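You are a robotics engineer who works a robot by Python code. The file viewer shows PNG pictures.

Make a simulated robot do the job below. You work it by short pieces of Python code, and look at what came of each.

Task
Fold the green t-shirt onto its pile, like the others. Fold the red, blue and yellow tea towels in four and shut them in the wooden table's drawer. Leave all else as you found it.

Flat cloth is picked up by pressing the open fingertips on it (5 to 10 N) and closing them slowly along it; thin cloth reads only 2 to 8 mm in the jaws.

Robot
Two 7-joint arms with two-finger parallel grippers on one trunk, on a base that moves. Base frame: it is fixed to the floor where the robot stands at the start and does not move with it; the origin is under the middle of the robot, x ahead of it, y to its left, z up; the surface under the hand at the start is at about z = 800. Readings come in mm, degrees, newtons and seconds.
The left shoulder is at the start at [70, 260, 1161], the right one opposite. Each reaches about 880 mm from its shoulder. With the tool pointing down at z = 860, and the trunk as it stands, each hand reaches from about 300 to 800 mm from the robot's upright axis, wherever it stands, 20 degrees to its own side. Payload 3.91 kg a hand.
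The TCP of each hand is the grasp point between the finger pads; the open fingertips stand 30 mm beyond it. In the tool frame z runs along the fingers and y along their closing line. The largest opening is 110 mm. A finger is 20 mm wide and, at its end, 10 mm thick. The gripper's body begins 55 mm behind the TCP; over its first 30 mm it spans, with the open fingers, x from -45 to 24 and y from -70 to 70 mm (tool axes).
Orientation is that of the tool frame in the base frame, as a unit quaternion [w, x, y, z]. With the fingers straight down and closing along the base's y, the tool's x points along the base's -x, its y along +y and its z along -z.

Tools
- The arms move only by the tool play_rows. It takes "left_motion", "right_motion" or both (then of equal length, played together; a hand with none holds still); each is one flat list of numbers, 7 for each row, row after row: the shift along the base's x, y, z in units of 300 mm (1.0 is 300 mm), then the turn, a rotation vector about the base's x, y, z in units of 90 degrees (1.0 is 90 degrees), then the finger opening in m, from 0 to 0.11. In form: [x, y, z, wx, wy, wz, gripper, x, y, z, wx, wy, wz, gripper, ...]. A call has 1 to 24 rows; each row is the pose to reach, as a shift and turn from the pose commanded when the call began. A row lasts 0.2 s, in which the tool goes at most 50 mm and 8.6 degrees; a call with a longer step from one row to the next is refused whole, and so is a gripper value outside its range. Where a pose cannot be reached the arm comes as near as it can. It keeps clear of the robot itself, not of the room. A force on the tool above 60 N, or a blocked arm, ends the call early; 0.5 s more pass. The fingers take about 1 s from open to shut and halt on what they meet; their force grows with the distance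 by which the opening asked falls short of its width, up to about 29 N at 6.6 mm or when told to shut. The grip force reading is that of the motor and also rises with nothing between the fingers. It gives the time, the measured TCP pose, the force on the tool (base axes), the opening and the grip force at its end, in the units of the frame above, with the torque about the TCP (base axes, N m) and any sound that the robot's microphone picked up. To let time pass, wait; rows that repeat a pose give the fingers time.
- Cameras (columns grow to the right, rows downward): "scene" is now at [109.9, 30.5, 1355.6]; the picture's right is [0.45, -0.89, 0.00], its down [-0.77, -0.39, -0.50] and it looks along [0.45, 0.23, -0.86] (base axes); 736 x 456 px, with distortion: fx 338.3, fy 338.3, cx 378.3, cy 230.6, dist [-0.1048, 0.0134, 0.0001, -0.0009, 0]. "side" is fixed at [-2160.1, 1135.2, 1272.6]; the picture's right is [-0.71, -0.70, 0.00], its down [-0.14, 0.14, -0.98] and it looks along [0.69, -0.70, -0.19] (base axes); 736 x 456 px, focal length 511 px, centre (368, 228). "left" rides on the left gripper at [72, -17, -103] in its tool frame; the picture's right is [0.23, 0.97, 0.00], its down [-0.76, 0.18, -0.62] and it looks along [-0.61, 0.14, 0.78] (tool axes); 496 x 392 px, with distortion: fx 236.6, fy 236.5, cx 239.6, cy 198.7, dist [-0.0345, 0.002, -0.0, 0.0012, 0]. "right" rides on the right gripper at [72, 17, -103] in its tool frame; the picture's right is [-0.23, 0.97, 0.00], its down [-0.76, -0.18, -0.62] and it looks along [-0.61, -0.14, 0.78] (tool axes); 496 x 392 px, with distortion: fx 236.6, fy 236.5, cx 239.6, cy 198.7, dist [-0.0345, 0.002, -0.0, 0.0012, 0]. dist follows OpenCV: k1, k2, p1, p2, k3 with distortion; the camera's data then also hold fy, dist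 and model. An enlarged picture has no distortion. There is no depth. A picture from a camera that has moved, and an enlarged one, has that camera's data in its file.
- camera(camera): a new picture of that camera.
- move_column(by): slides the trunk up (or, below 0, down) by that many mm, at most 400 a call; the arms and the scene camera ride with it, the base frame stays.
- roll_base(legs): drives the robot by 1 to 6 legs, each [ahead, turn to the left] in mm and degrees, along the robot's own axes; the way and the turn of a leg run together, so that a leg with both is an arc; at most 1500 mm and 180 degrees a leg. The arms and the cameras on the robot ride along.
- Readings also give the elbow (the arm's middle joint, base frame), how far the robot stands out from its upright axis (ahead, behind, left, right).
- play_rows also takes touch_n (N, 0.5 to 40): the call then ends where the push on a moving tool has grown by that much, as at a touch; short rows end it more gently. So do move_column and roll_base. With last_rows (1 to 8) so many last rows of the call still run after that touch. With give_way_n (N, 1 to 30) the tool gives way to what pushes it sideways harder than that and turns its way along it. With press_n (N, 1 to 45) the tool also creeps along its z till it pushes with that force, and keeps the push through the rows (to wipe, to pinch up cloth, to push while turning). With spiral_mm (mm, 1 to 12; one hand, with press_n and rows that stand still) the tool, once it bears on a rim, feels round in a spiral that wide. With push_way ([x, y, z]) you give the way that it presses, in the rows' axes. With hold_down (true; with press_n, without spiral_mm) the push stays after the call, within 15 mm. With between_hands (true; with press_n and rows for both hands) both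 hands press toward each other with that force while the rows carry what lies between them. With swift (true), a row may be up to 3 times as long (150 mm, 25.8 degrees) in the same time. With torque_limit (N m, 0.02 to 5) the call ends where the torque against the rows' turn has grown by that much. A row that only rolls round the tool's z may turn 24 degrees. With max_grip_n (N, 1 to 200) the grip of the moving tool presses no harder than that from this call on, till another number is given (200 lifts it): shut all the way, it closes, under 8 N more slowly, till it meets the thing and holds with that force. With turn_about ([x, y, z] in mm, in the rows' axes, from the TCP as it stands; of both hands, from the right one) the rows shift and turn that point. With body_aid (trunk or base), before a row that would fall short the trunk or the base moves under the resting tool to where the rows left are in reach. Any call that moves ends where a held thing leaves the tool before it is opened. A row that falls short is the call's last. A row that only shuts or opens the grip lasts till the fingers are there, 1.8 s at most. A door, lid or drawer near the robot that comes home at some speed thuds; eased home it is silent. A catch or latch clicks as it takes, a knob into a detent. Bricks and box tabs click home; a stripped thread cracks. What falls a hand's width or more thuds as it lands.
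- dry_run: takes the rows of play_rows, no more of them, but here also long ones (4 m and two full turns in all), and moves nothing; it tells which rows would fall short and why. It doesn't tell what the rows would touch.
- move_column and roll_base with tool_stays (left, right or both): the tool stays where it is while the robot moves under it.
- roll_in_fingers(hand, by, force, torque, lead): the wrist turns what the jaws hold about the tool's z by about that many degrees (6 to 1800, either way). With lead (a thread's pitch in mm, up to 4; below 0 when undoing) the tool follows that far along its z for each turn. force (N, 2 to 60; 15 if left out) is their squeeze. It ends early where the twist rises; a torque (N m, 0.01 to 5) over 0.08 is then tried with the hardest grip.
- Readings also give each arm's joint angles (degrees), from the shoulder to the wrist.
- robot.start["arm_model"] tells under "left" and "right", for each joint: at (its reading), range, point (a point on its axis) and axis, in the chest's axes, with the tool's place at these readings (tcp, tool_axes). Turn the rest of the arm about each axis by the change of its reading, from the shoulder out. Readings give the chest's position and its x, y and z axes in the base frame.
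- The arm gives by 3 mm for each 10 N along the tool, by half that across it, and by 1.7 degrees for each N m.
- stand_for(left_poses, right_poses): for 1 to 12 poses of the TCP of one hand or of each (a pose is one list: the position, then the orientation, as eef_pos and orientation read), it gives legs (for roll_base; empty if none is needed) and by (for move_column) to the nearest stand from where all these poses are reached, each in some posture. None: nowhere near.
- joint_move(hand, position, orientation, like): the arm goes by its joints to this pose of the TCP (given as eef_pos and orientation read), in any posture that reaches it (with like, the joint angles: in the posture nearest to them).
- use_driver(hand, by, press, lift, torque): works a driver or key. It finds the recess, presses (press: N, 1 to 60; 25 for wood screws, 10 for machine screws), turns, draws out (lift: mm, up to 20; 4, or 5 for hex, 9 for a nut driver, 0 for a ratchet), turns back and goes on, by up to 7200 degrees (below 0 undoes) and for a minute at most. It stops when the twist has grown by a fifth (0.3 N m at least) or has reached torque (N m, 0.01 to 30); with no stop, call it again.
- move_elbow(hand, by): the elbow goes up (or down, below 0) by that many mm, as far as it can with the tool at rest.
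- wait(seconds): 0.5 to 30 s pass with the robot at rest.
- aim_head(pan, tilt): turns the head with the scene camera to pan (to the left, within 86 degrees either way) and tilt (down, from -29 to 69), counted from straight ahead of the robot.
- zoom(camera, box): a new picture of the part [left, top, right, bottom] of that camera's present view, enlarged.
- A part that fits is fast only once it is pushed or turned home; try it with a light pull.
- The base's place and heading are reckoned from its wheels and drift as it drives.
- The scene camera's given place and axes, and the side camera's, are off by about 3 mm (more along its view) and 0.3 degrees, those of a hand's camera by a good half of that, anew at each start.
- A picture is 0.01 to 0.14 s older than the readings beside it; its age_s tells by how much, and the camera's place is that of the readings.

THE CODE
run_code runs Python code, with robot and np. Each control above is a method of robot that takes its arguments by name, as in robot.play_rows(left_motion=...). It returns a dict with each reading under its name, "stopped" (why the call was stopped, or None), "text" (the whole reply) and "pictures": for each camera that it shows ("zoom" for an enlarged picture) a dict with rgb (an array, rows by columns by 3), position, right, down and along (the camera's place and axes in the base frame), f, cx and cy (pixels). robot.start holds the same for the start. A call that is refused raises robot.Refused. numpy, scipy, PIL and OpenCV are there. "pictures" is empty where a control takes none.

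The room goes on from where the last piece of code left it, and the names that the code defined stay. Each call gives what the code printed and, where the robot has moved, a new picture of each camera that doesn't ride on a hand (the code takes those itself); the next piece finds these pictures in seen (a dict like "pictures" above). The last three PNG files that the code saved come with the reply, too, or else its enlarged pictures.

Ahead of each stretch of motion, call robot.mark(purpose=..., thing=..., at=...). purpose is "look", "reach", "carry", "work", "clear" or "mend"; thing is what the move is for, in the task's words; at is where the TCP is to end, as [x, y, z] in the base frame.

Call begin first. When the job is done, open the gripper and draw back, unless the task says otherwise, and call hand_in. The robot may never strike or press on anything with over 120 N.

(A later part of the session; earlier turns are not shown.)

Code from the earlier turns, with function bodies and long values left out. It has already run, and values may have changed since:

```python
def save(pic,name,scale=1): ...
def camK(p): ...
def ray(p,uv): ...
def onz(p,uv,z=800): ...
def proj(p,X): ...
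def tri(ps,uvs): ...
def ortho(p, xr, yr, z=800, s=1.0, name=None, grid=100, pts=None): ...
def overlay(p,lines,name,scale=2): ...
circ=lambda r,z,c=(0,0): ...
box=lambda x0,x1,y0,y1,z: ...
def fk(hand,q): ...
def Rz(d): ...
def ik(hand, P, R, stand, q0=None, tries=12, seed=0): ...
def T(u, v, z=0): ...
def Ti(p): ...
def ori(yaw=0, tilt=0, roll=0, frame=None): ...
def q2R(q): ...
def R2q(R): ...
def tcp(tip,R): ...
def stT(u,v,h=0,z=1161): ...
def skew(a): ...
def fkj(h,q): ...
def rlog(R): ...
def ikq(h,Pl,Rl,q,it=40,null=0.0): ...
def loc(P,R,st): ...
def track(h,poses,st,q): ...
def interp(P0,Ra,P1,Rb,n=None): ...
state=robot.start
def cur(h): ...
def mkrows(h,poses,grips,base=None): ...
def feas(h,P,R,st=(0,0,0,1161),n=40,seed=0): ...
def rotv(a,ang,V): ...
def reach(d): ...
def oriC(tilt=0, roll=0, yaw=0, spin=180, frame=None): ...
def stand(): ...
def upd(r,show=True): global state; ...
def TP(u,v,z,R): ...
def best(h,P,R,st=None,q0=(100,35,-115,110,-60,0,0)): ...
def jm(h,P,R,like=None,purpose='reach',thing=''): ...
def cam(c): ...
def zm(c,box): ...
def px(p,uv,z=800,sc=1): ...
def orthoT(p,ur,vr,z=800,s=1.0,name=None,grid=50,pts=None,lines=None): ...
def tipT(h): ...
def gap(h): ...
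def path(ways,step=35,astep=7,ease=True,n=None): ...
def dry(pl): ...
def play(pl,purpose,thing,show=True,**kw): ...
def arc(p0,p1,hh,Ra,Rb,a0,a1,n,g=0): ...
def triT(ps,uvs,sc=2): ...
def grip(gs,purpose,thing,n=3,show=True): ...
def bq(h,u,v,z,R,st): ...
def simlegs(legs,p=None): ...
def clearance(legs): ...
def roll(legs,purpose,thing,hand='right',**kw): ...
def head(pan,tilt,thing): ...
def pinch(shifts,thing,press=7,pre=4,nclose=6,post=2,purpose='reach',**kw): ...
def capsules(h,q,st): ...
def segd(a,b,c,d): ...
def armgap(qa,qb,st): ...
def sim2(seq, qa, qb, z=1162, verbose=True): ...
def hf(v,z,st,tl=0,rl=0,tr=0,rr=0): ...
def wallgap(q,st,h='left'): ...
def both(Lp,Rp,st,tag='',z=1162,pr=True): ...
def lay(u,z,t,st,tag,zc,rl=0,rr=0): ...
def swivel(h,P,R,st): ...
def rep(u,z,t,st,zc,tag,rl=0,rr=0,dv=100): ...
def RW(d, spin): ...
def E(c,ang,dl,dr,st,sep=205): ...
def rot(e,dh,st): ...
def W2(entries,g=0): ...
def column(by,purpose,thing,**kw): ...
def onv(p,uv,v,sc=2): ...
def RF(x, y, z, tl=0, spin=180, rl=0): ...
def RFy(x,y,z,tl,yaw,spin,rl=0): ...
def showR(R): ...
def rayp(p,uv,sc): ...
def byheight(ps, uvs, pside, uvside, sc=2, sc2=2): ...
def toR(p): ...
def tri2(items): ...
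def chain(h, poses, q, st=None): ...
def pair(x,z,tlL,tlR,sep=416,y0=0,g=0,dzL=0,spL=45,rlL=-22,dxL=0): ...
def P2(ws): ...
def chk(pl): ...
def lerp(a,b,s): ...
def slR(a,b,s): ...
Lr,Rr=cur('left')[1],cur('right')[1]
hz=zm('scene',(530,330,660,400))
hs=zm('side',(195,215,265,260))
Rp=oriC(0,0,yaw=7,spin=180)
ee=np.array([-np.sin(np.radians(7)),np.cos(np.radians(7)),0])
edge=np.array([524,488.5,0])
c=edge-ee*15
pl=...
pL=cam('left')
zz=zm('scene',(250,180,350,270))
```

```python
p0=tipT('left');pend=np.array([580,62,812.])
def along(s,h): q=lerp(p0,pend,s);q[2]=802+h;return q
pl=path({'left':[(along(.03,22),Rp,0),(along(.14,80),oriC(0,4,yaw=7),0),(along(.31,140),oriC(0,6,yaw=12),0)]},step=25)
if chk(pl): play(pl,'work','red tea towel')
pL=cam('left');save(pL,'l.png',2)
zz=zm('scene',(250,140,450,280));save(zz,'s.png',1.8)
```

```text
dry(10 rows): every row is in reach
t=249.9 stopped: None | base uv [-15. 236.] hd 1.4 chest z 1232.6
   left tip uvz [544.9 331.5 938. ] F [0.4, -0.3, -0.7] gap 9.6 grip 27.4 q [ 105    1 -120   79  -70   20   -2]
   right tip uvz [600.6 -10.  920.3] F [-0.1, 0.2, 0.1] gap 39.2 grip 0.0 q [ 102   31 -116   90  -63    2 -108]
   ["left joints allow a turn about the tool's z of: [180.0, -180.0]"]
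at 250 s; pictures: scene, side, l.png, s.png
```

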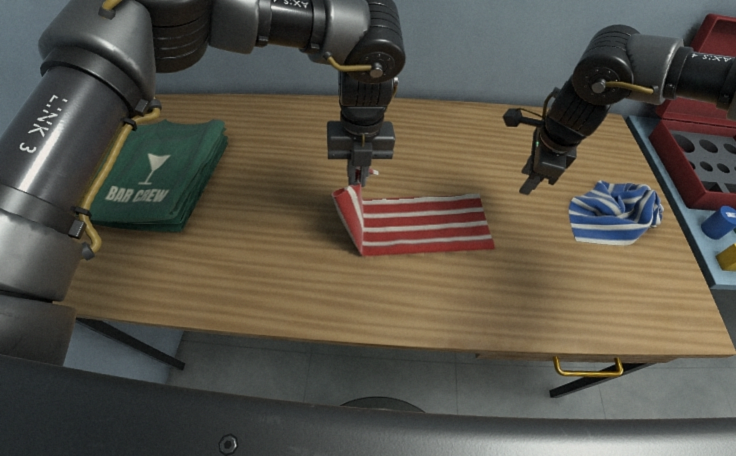

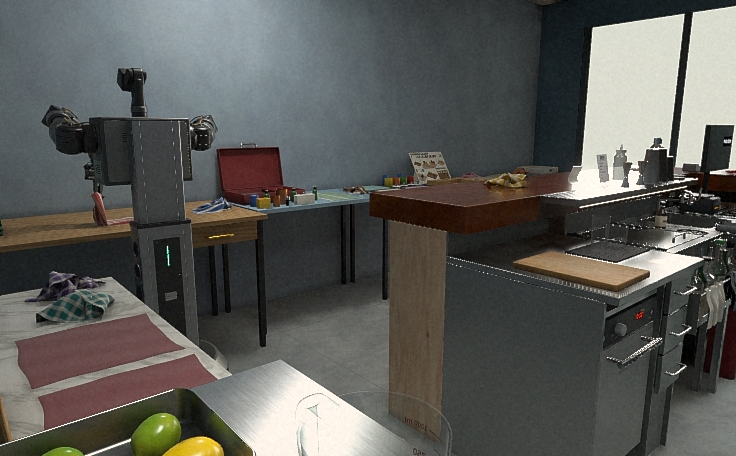

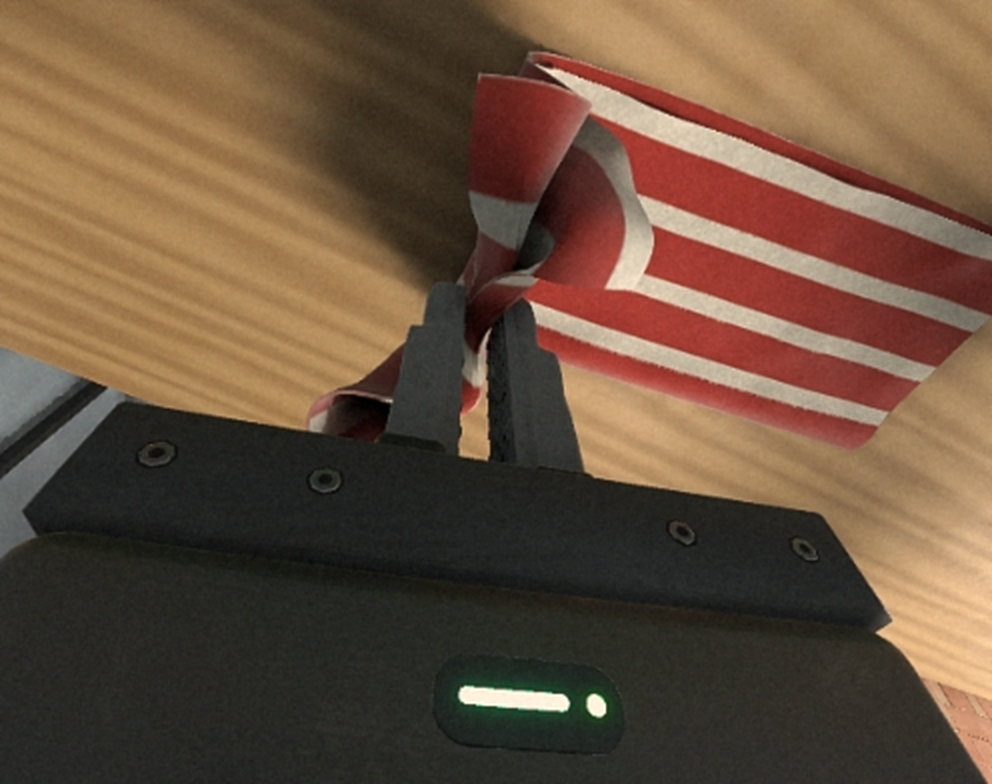

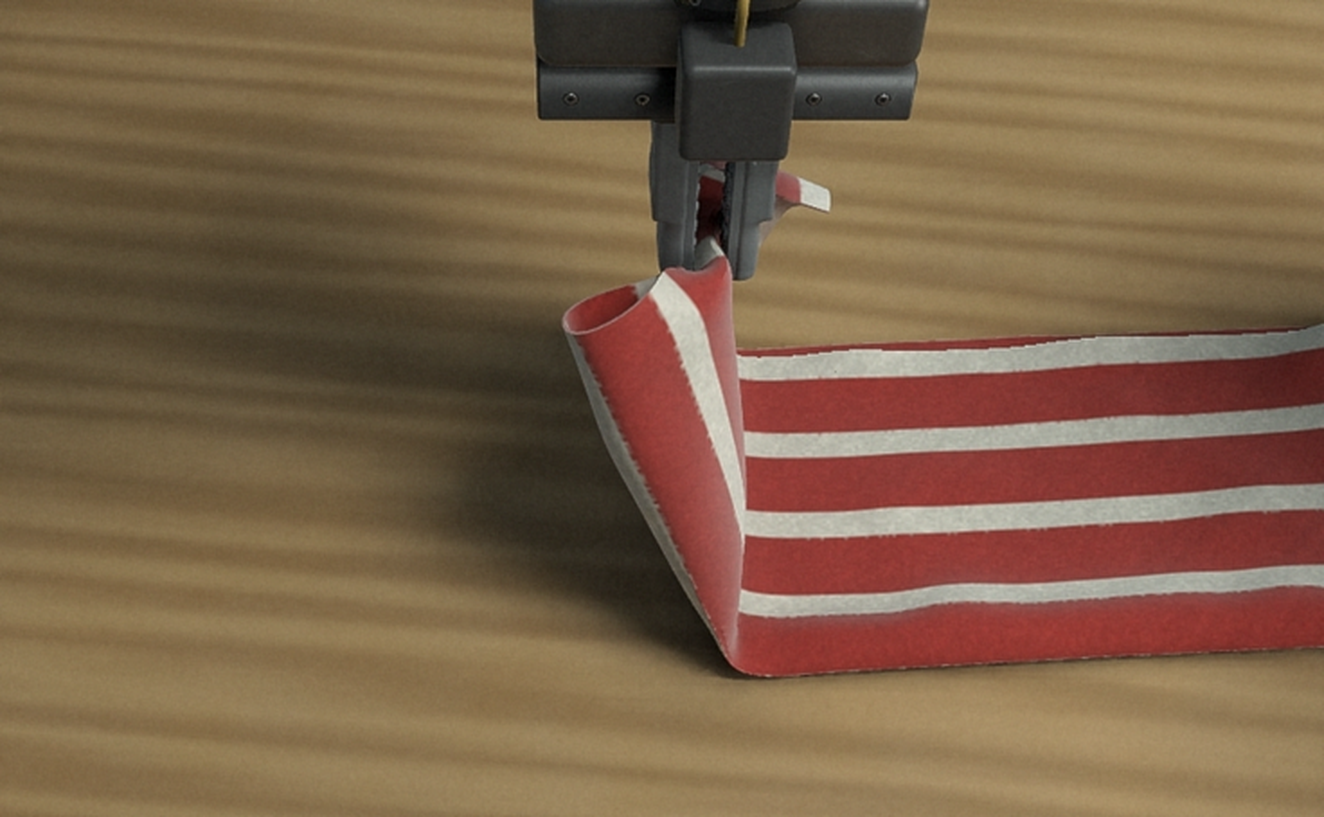

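```python
roll([[0,-18]],'work','red tea towel',hand='left')
pL=cam('left');save(pL,'l.png',2)
zz=zm('scene',(250,140,450,280));save(zz,'s.png',1.8)
```

```text
t=252.5 stopped: None | base uv [-14. 240.] hd -17.2 chest z 1232.6
   left tip uvz [546.5 153.8 938. ] F [0.4, -0.3, -0.7] gap 9.6 grip 27.0 q [ 105    1 -120   79  -70   20   -2]
   right tip uvz [ 492.9 -188.8  920.2] F [0.0, 0.4, 0.4] gap 39.2 grip 0.1 q [ 102   31 -116   90  -63    2 -108]
at 253 s; pictures: scene, side, l.png, s.png
```

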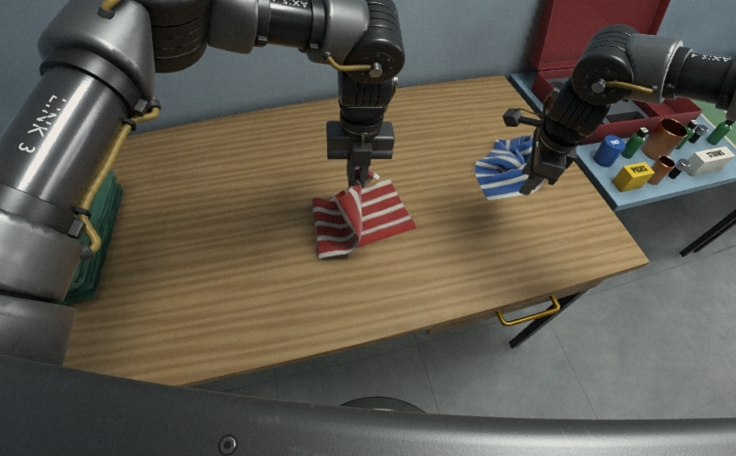

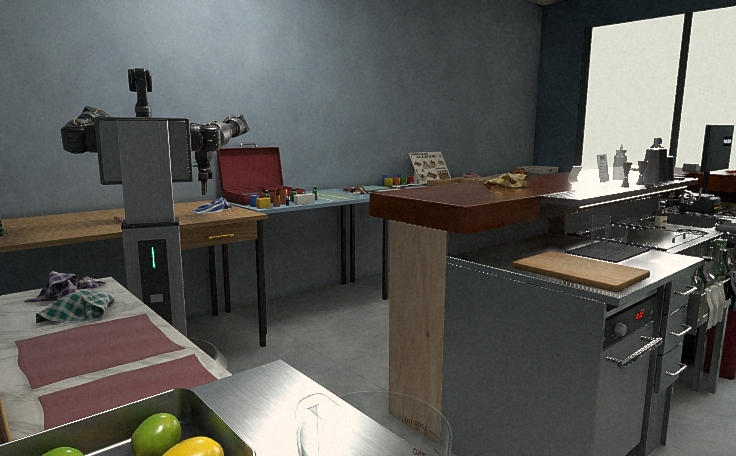

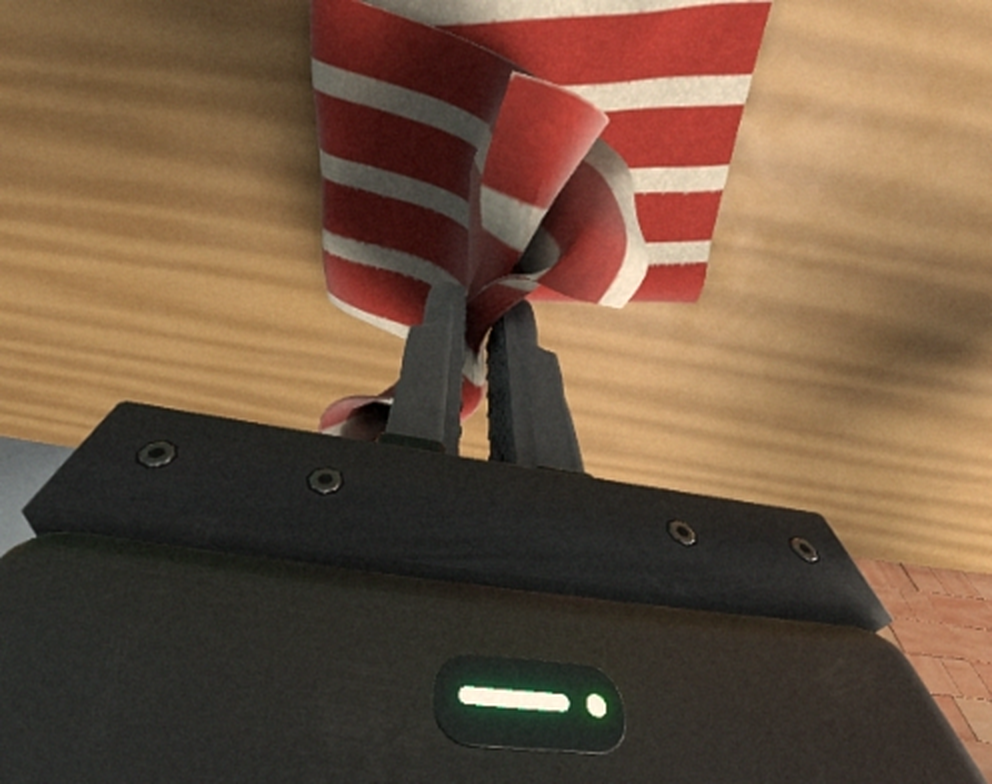

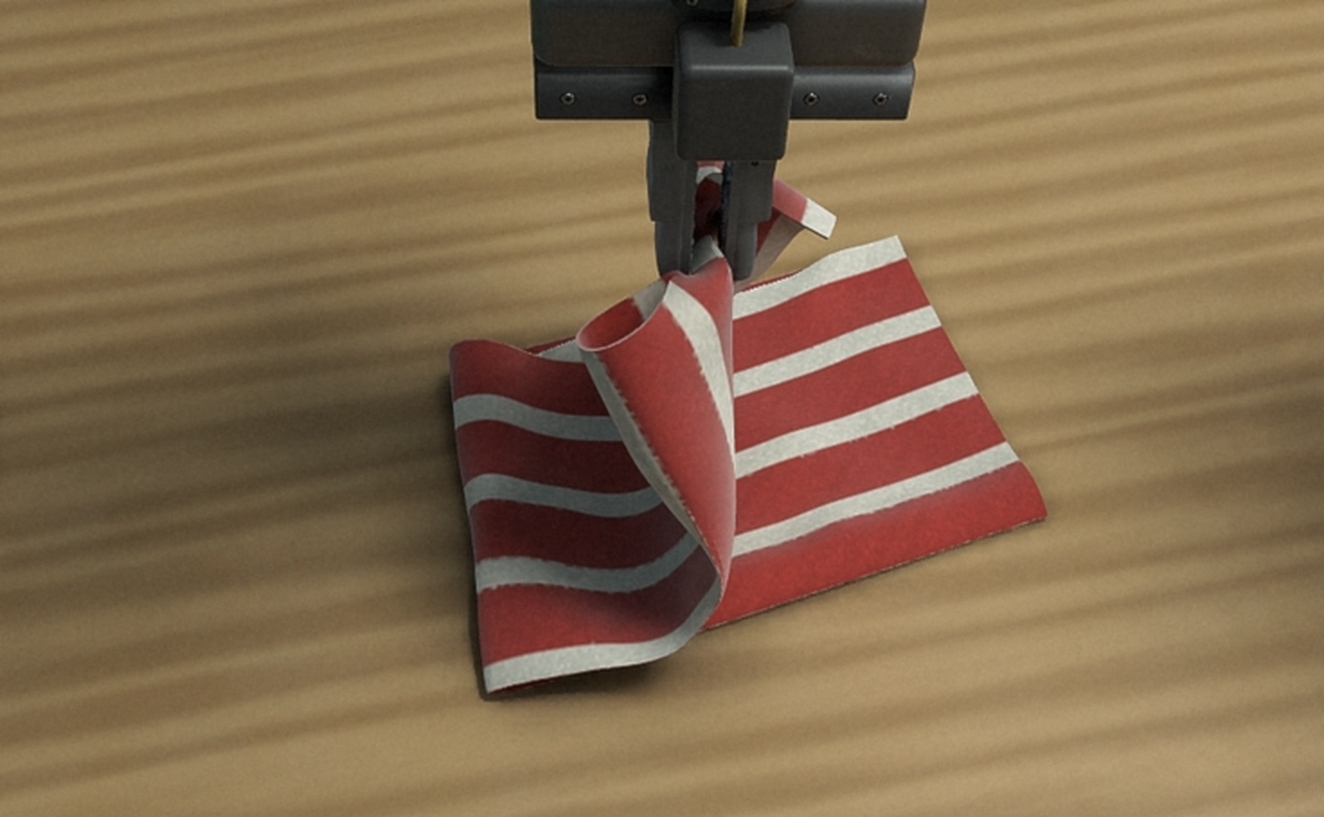

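```python
print(px(zz,[(897,236),(1045,517),(490,697),(450,345)],805,1.8))
ends=px(zz,[(897,236),(1045,517)],805,1.8);mid=ends.mean(0);nn=ends[0]-ends[1];ang=np.degrees(np.arctan2(nn[1],nn[0]));print(mid,ang)
ee=np.array([-np.sin(np.radians(ang)),np.cos(np.radians(ang)),0])
tgt=mid+ee*30;tgt[2]=848
for rl in (15,8,0,-6):
    Rf=oriC(0,rl,yaw=ang)
    pl=path({'left':[(lerp(tipT('left'),tgt,.55)+[0,0,8],slR(cur('left')[1],Rf,.6),0),(tgt,Rf,0)]},step=22)
    pl2=path({'left':[(tgt,Rf,0),(tgt+[0,-10,-35],Rf,0)]},step=22)
    if chk(pl2): play(pl,'work','red tea towel');break
pL=cam('left');save(pL,'l.png',2)
zz=zm('scene',(290,150,450,270));save(zz,'s.png',1.8)
```

```text
[[660.2  50.8 805. ]
 [503.3  29.7 805. ]
 [471.2 252.2 805. ]
 [642.  247.5 805. ]]
[581.75  40.25 805.  ] 7.659216787294706
dry(10 rows): left hand would fall short: row 6, 7, 8, 9, 10 (row 6: joint 2, 3 at its end (1 is at the shoulder); short by 15.0 mm and 2.0 degrees; another posture of the arm reaches the last pose; with body_aid the robot looks for a place from which the rows are in reach)
dry(10 rows): left hand would fall short: row 8, 9, 10 (row 8: joint 2, 3 at its end (1 is at the shoulder); short by 15.0 mm and 0.0 degrees; another posture of the arm reaches the last pose; with body_aid the robot looks for a place from which the rows are in reach)
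dry(10 rows): every row is in reach
t=254.8 stopped: None | base uv [-14. 240.] hd -17.2 chest z 1232.6
   left tip uvz [577.7  69.4 847.7] F [-0.1, 0.0, -0.4] gap 9.6 grip 27.3 q [  91  -12 -125   47  -64   24   -1]
   right tip uvz [ 492.8 -189.1  920.3] F [0.0, 0.2, 0.2] gap 39.2 grip 0.1 q [ 102   31 -116   90  -63    2 -108]
   ["left joints allow a turn about the tool's z of: [190.0, -190.0]"]
at 255 s; pictures: scene, side, l.png, s.png
```

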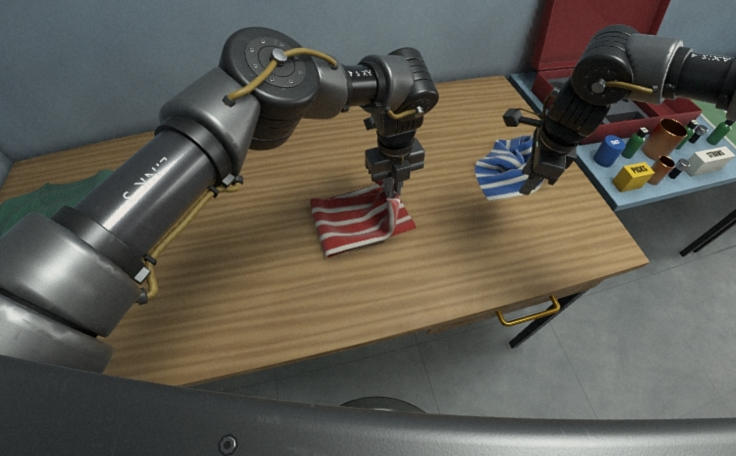

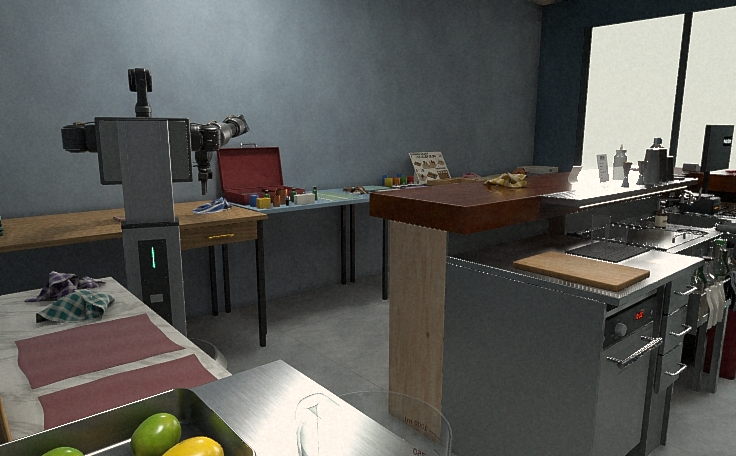

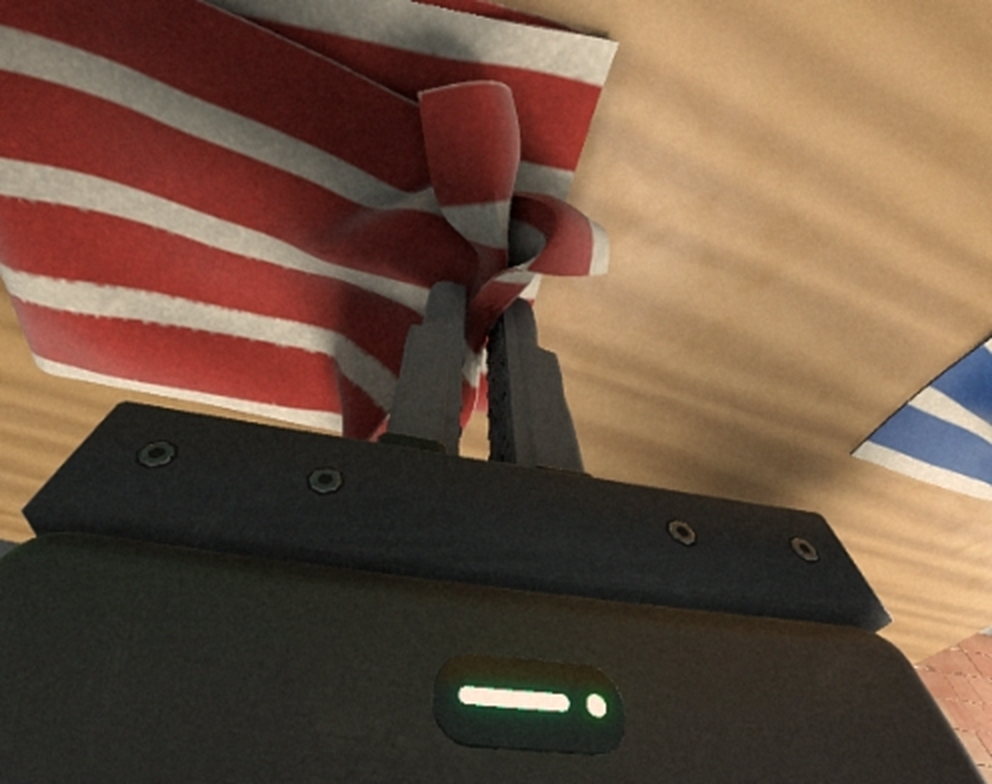

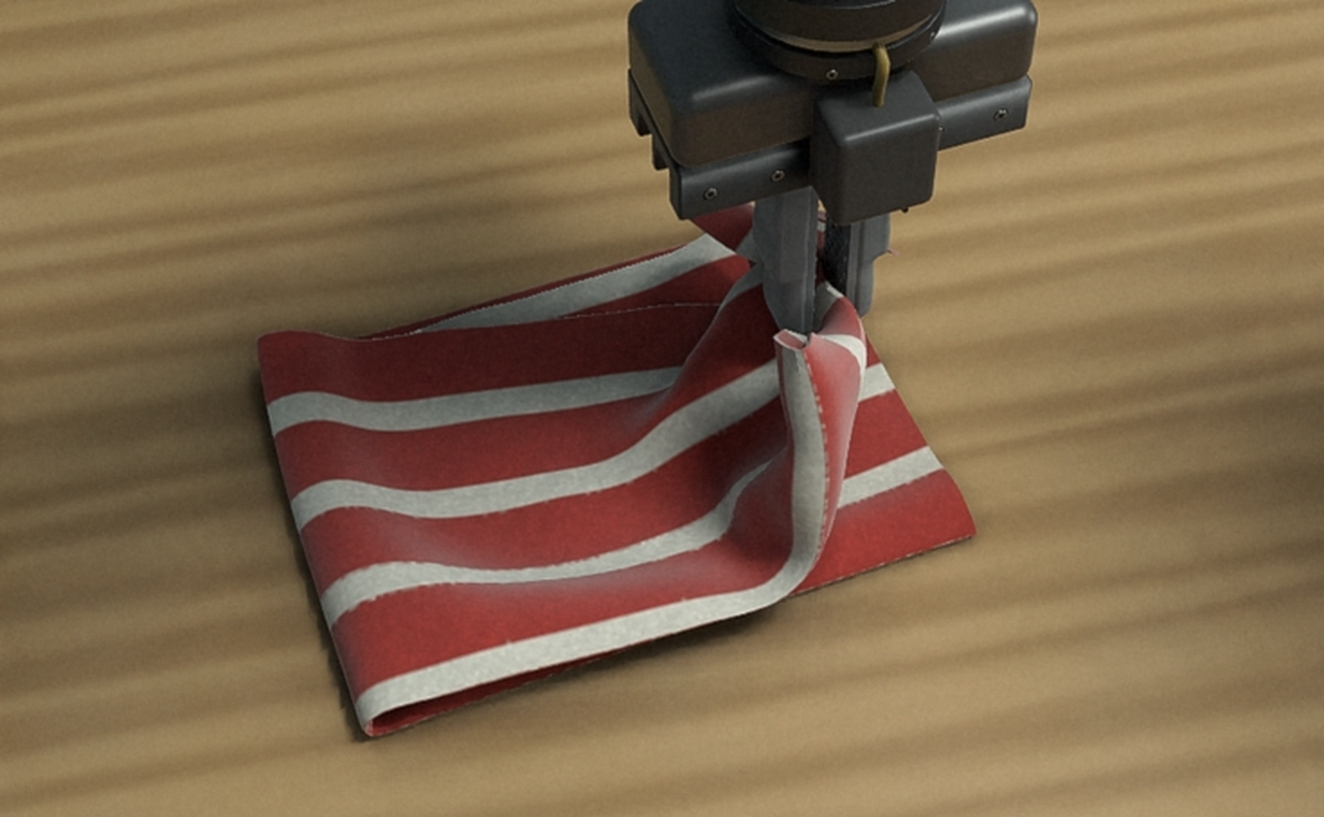

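```python
roll([[0,-16]],'mend','red tea towel',hand='left',tool_stays='left')
pS=cam('scene')
nn=np.array([np.cos(np.radians(ang)),np.sin(np.radians(ang)),0])
def onl(s,z,dn=0): q=mid+ee*s+nn*dn;q[2]=z;return q
pl=path({'left':[(onl(130,925),oriC(0,0,yaw=ang),0),(onl(235,1012),oriC(0,0,yaw=ang),0)]},step=30)
if chk(pl): play(pl,'mend','red tea towel')
pL=cam('left');save(pL,'l.png',2)
zz=zm('scene',(180,110,400,290));save(zz,'s.png',1.8)
```

```text
t=257.9 stopped: None | base uv [-14. 239.] hd -32.9 chest z 1233.2
   left tip uvz [577.7  69.4 848.5] F [-0.2, -0.7, -0.5] gap 9.6 grip 27.7 q [  94   16 -118   78  -64    9   14]
   right tip uvz [ 355.8 -312.3  920.3] F [-0.2, 0.3, 0.2] gap 39.2 grip 0.1 q [ 101   31 -116   90  -64    2 -108]
dry(11 rows): every row is in reach
t=260.7 stopped: None | base uv [-14. 239.] hd -32.9 chest z 1233.7
   left tip uvz [ 550.2  273.5 1011.8] F [0.1, -0.8, -0.6] gap 9.6 grip 27.5 q [ 121   48 -121  120  -73   14   20]
   right tip uvz [ 355.6 -312.4  920.1] F [-0.1, 0.3, 0.3] gap 39.2 grip 0.1 q [ 101   31 -116   90  -63    2 -108]
   ["left joints allow a turn about the tool's z of: [190.0, -150.0]"]
at 261 s; pictures: scene, side, l.png, s.png
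```

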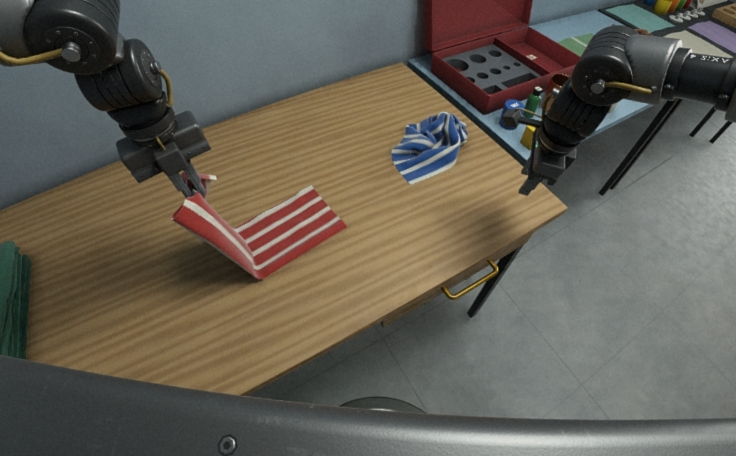

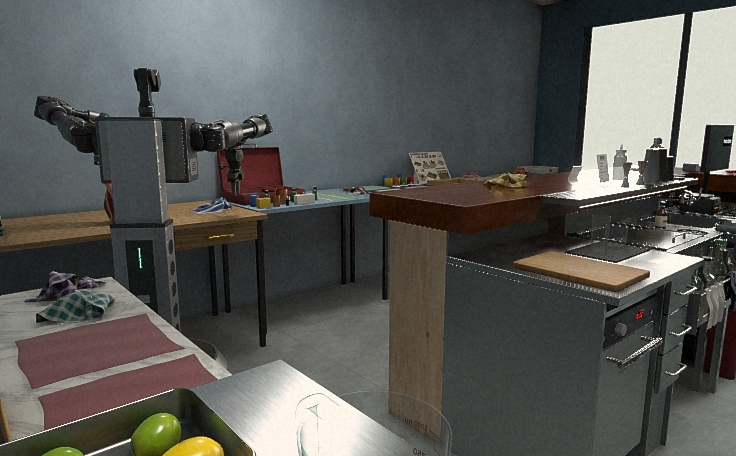

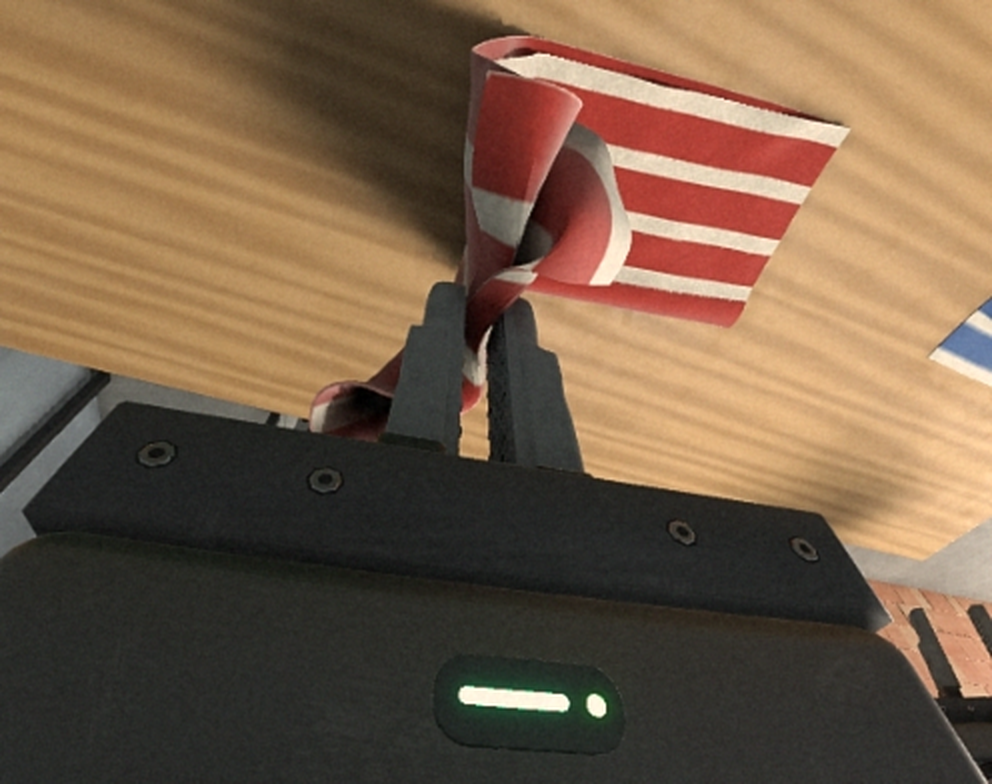

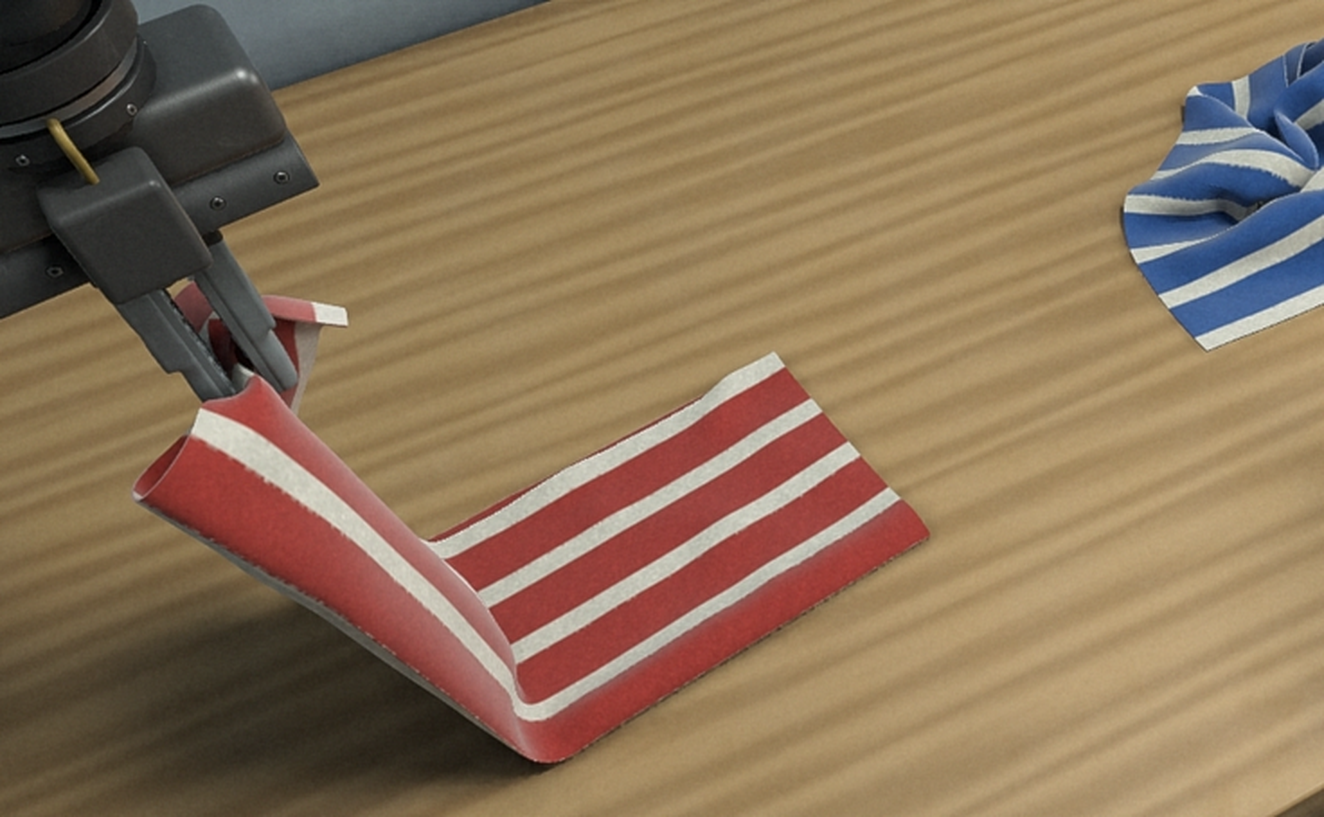

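```python
ends=px(zz,[(775,352),(930,538)],805,1.8);mid=ends.mean(0);d_=ends[0]-ends[1];ang=np.degrees(np.arctan2(d_[1],d_[0]));print(mid,ang)
ee=np.array([-np.sin(np.radians(ang)),np.cos(np.radians(ang)),0]);nn=np.array([ee[1],-ee[0],0])
for rl in (35,28,20,12):
    w=[(onl(165,985,4),oriC(0,rl*.35,yaw=ang+14),0),(onl(90,925,6),oriC(0,rl*.7,yaw=ang+18),0),(onl(34,848,4),oriC(0,rl,yaw=ang+14),0)]
    pl=path({'left':w},step=25)
    pl2=path({'left':w+[(onl(10,815,4),oriC(0,rl,yaw=ang+8),0)]},step=25)
    if chk(pl2): play(pl,'mend','red tea towel');break
pL=cam('left');save(pL,'l.png',2)
zz=zm('scene',(220,150,380,300));save(zz,'s.png',1.8)
```

```text
[581.8   41.15 805.  ] 7.668172437552991
dry(15 rows): left hand would fall short: row 10, 11, 12, 13, 14, 15 (row 10: joint 3, 5 at its end (1 is at the shoulder); short by 13.0 mm and 2.0 degrees; the last pose is in reach with the trunk moved by -50.0 mm; with body_aid the robot looks for a place from which the rows are in reach)
dry(15 rows): left hand would fall short: row 11, 12, 13, 14, 15 (row 11: joint 3, 5 at its end (1 is at the shoulder); short by 5.0 mm and 0.0 degrees; another posture of the arm reaches the last pose; with body_aid the robot looks for a place from which the rows are in reach)
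dry(15 rows): left hand would fall short: row 14, 15 (row 14: joint 3 at its end (1 is at the shoulder); short by 19.0 mm and 3.0 degrees; another posture of the arm reaches the last pose; with body_aid the robot looks for a place from which the rows are in reach)
dry(15 rows): every row is in reach
t=264.6 stopped: None | base uv [-14. 239.] hd -32.9 chest z 1233.0
   left tip uvz [581.3  74.9 848. ] F [0.1, -0.7, -0.3] gap 9.6 grip 27.3 q [  94    4 -129   60  -69   26   20]
   right tip uvz [ 355.7 -312.3  920.2] F [0.0, 0.1, 0.3] gap 39.2 grip 0.1 q [ 101   31 -116   90  -64    2 -108]
   ["left joints allow a turn about the tool's z of: [200.0, -160.0]"]
at 265 s; pictures: scene, side, l.png, s.png
```

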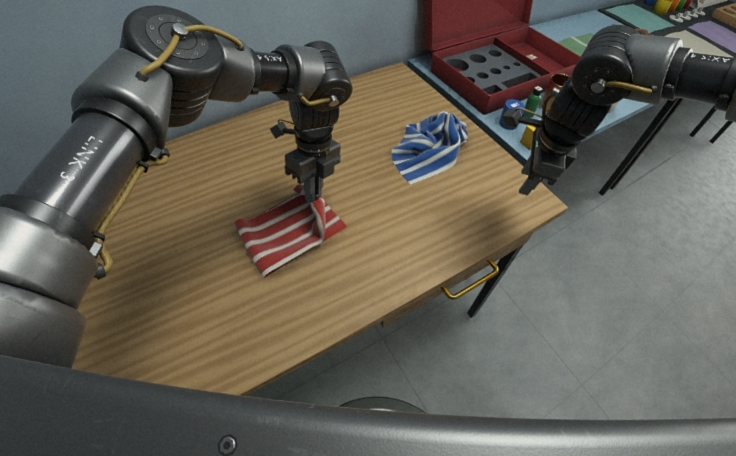

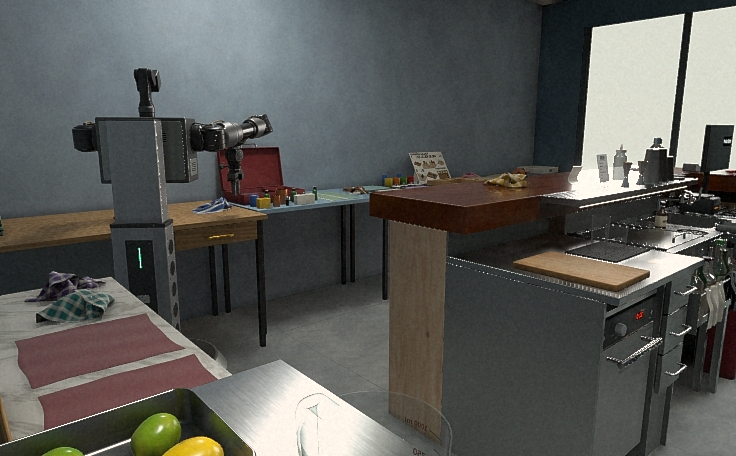

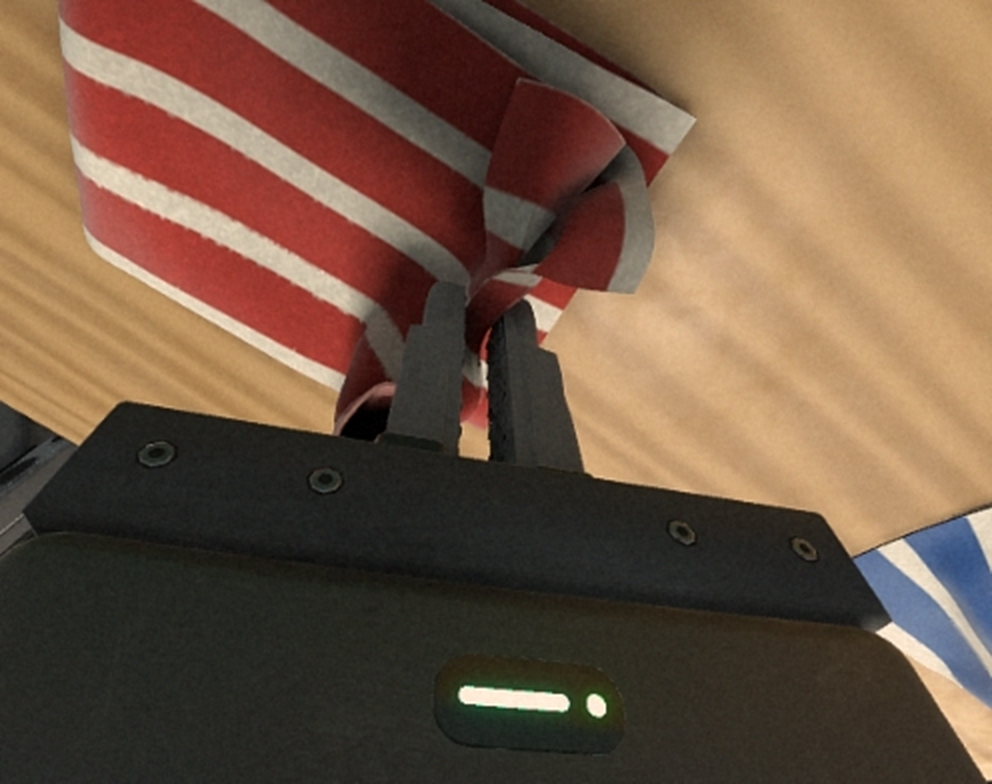

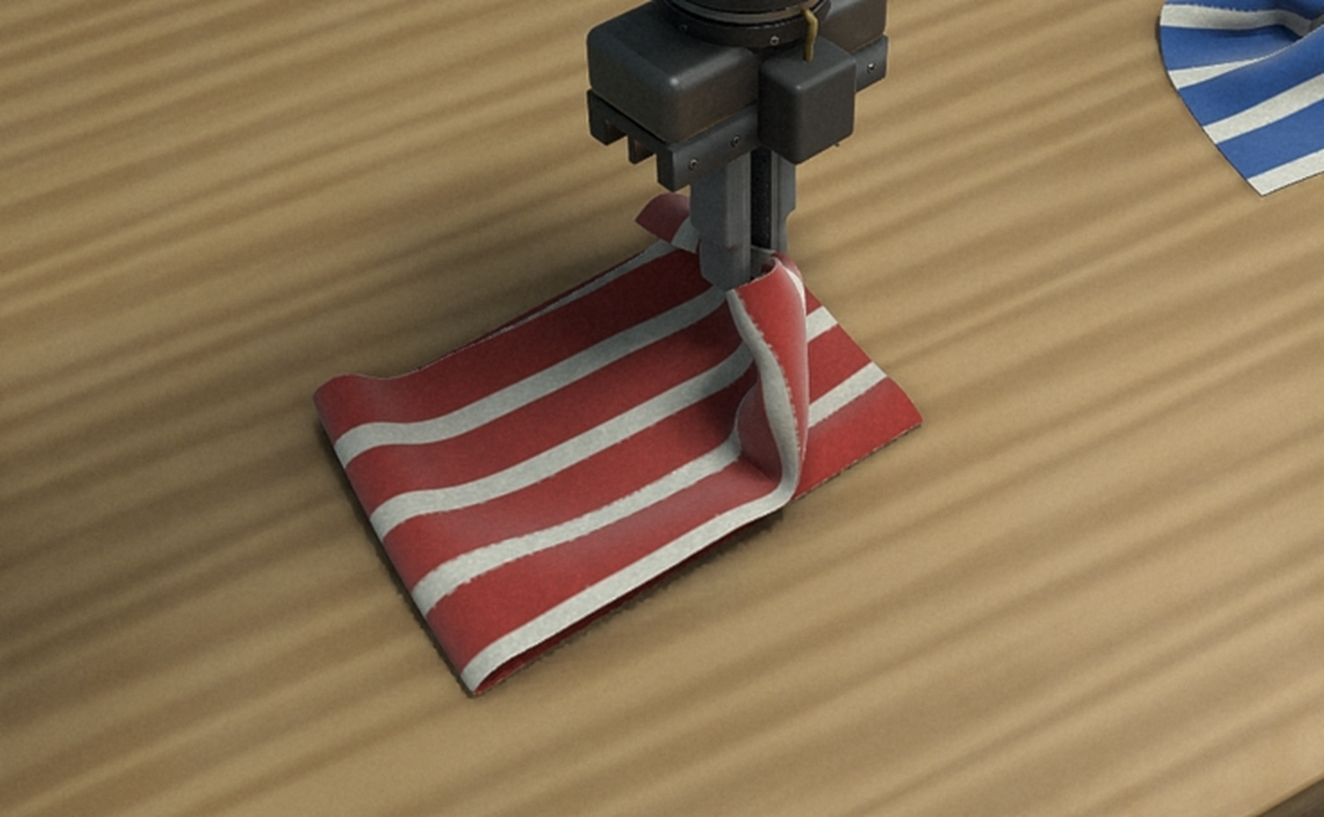

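```python
nz=px(zz,[(472,693),(316,400)],812,1.8);print(nz,[(round((q-mid)@ee),round((q-mid)@nn)) for q in nz])
pl=path({'left':[(onl(14,820,4),oriC(0,12,yaw=ang+10),0)]},step=15)
if chk(pl):
    play(pl,'work','red tea towel',show=False)
    pl=path({'left':[(onl(9,821,4),oriC(0,12,yaw=ang+10),26),(onl(-18,826,3),oriC(0,8,yaw=ang+6),28),(onl(-45,850,0),oriC(0,2,yaw=ang+2),32),(onl(-20,905,-10),oriC(0,0,yaw=ang),36)]},step=20)
    if chk(pl): play(pl,'clear','red tea towel')
pL=cam('left');save(pL,'l.png',2)
zz=zm('scene',(220,150,380,300));save(zz,'s.png',1.8)
```

```text
[[468.7 236.7 812. ]
 [633.  252.  812. ]] [(209, -86), (202, 79)]
dry(5 rows): every row is in reach
dry(9 rows): every row is in reach
t=268.9 stopped: None | base uv [-14. 239.] hd -32.9 chest z 1233.0
   left tip uvz [575.2  19.8 905.1] F [0.2, -0.7, -0.3] gap 36.8 grip 0.0 q [ 101    8 -122   72  -63   19   16]
   right tip uvz [ 355.8 -312.   920.3] F [0.2, 0.2, 0.5] gap 39.2 grip 0.0 q [ 101   31 -116   90  -64    2 -108]
   ["left joints allow a turn about the tool's z of: [200.0, -160.0]"]
at 269 s; pictures: scene, side, l.png, s.png
```

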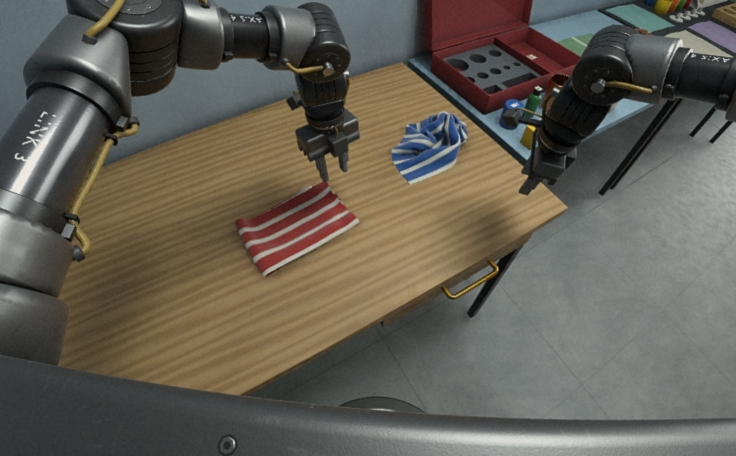

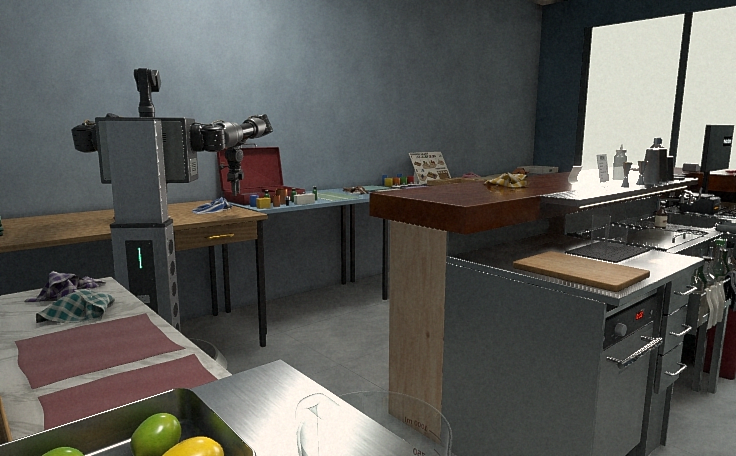

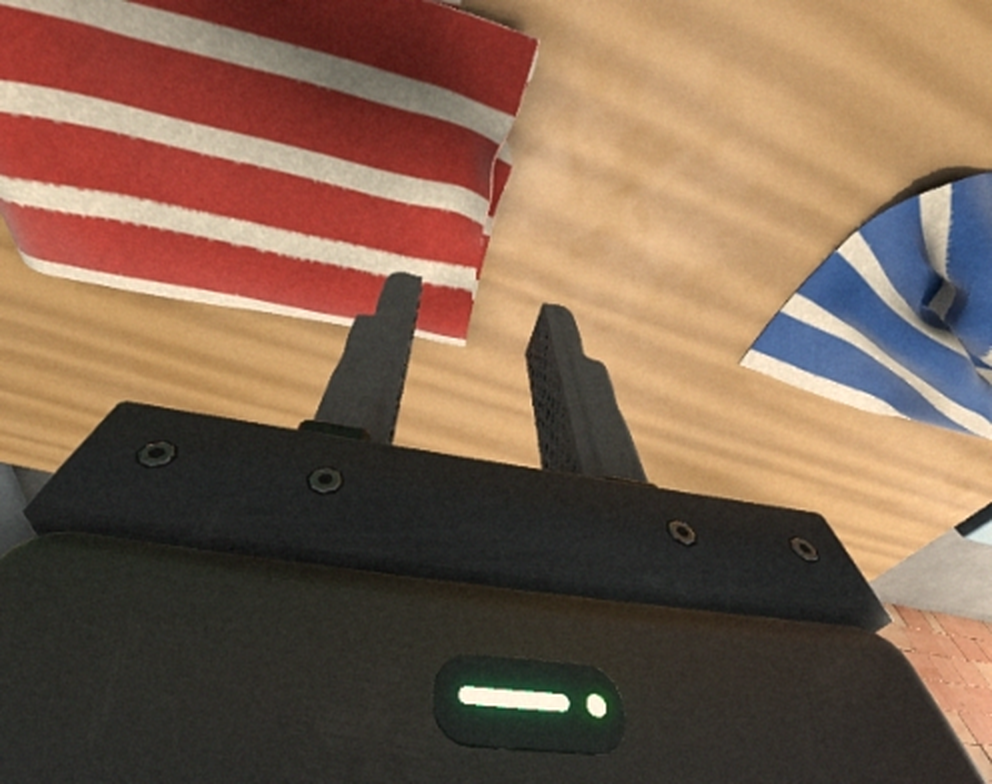

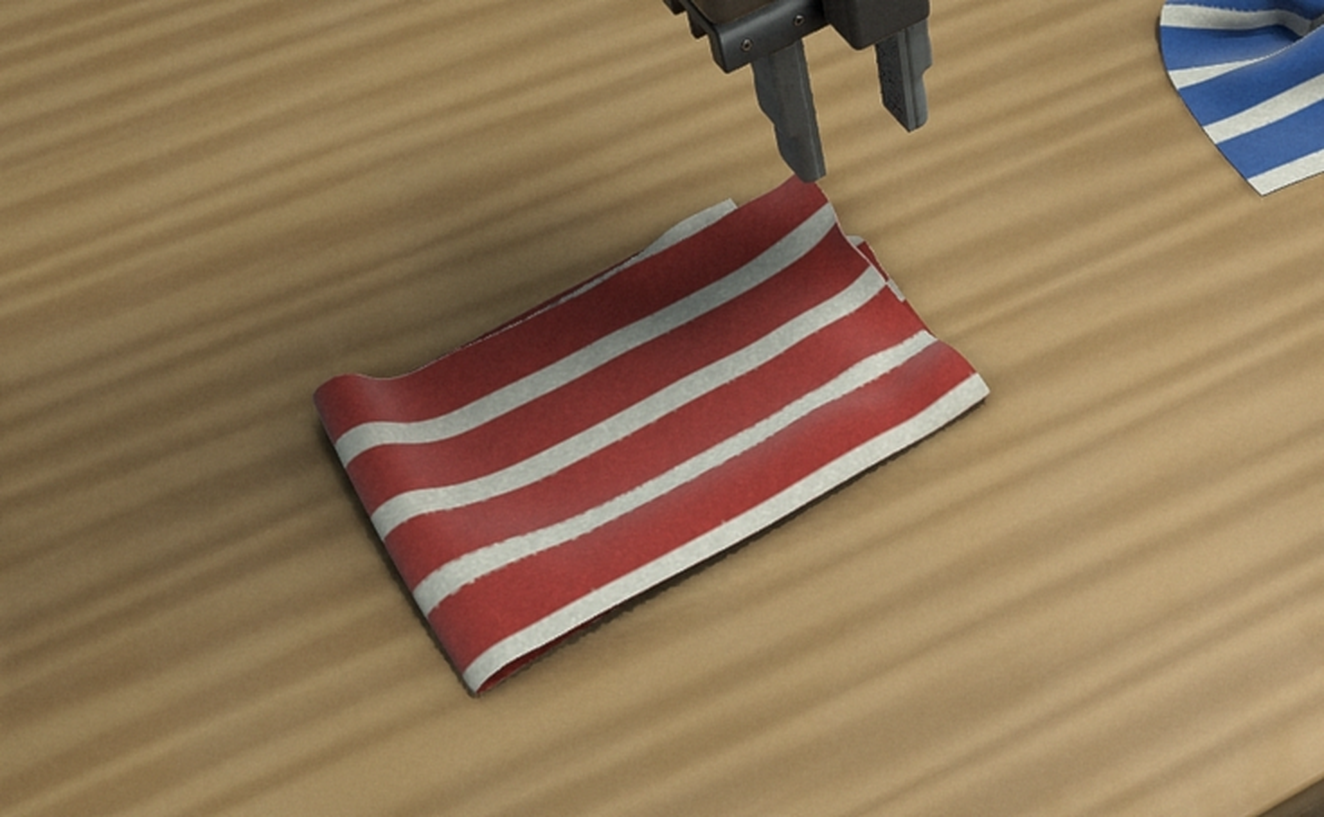

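```python
orthoT(zz,(430,700),(-30,300),z=808,s=2.5,name='o.png')
hz=zm('scene',(420,235,530,315));save(hz,'h.png',1.8)
pS=cam('scene')
print('table edge',px(pS,[(245,394),(400,313),(566,207)],800))
qR=np.array(state['right_joint angles'])
for tl in (50,65,85):
  for sp in (90,270):
    R=oriC(tl,0,yaw=0,spin=sp);q=qR.copy();out=[]
    e,q=best('right',T(255,-150,715),R,q0=qR)
    tr=track('right',[(T(u,-150,715),R) for u in np.linspace(255,-75,12)],stand(),q)
    print(tl,sp,round(e,1),np.round(q).astype(int),[round(a[0]) for a in tr],np.round(tr[-1][1]).astype(int),np.round(Ti(tr[-1][2])))
```

```text
table edge [[ 273.6  341.8  800. ]
 [ 274.2   26.8  800. ]
 [ 303.7 -467.4  800. ]]
50 90 0.0 [ 27  46 -87 106  16 -33 -40] [0, 0, 0, 0, 0, 0, 0, 0, 0, 0, 0, 0] [-14  69 -89 111  50   0 -57] [-316. -285. 1075.]
50 270 48.1 [  71   29 -144  107   16  -47 -169] [48, 58, 68, 78, 88, 98, 108, 118, 128, 138, 148, 149] [ -22   48  -17  141  -81  -66 -169] [-305. -210.  980.]
65 90 0.0 [ 19  44 -85  99  32 -15 -50] [0, 0, 0, 0, 0, 0, 0, 0, 0, 0, 0, 0] [-20  63 -84  99  59  18 -53] [-328. -253. 1045.]
65 270 91.9 [  69   29 -144  103   24  -45 -169] [92, 103, 114, 124, 135, 145, 155, 165, 175, 186, 196, 194] [ -22   45  -14  141  -81  -66 -169] [-303. -199.  970.]
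85 90 0.0 [ 10  36 -79  84  44  12 -50] [0, 0, 0, 0, 0, 0, 0, 0, 0, 0, 0, 0] [-29  49 -64  79  66  44 -40] [-344. -178.  993.]
85 270 67.4 [  17    7  -99    5   81   30 -169] [67, 76, 82, 85, 86, 86, 86, 118, 125, 92, 77, 67] [ -21   15    1   33   81  112 -169] [-234.  -44.  880.]
at 269 s; pictures: o.png, h.png
```

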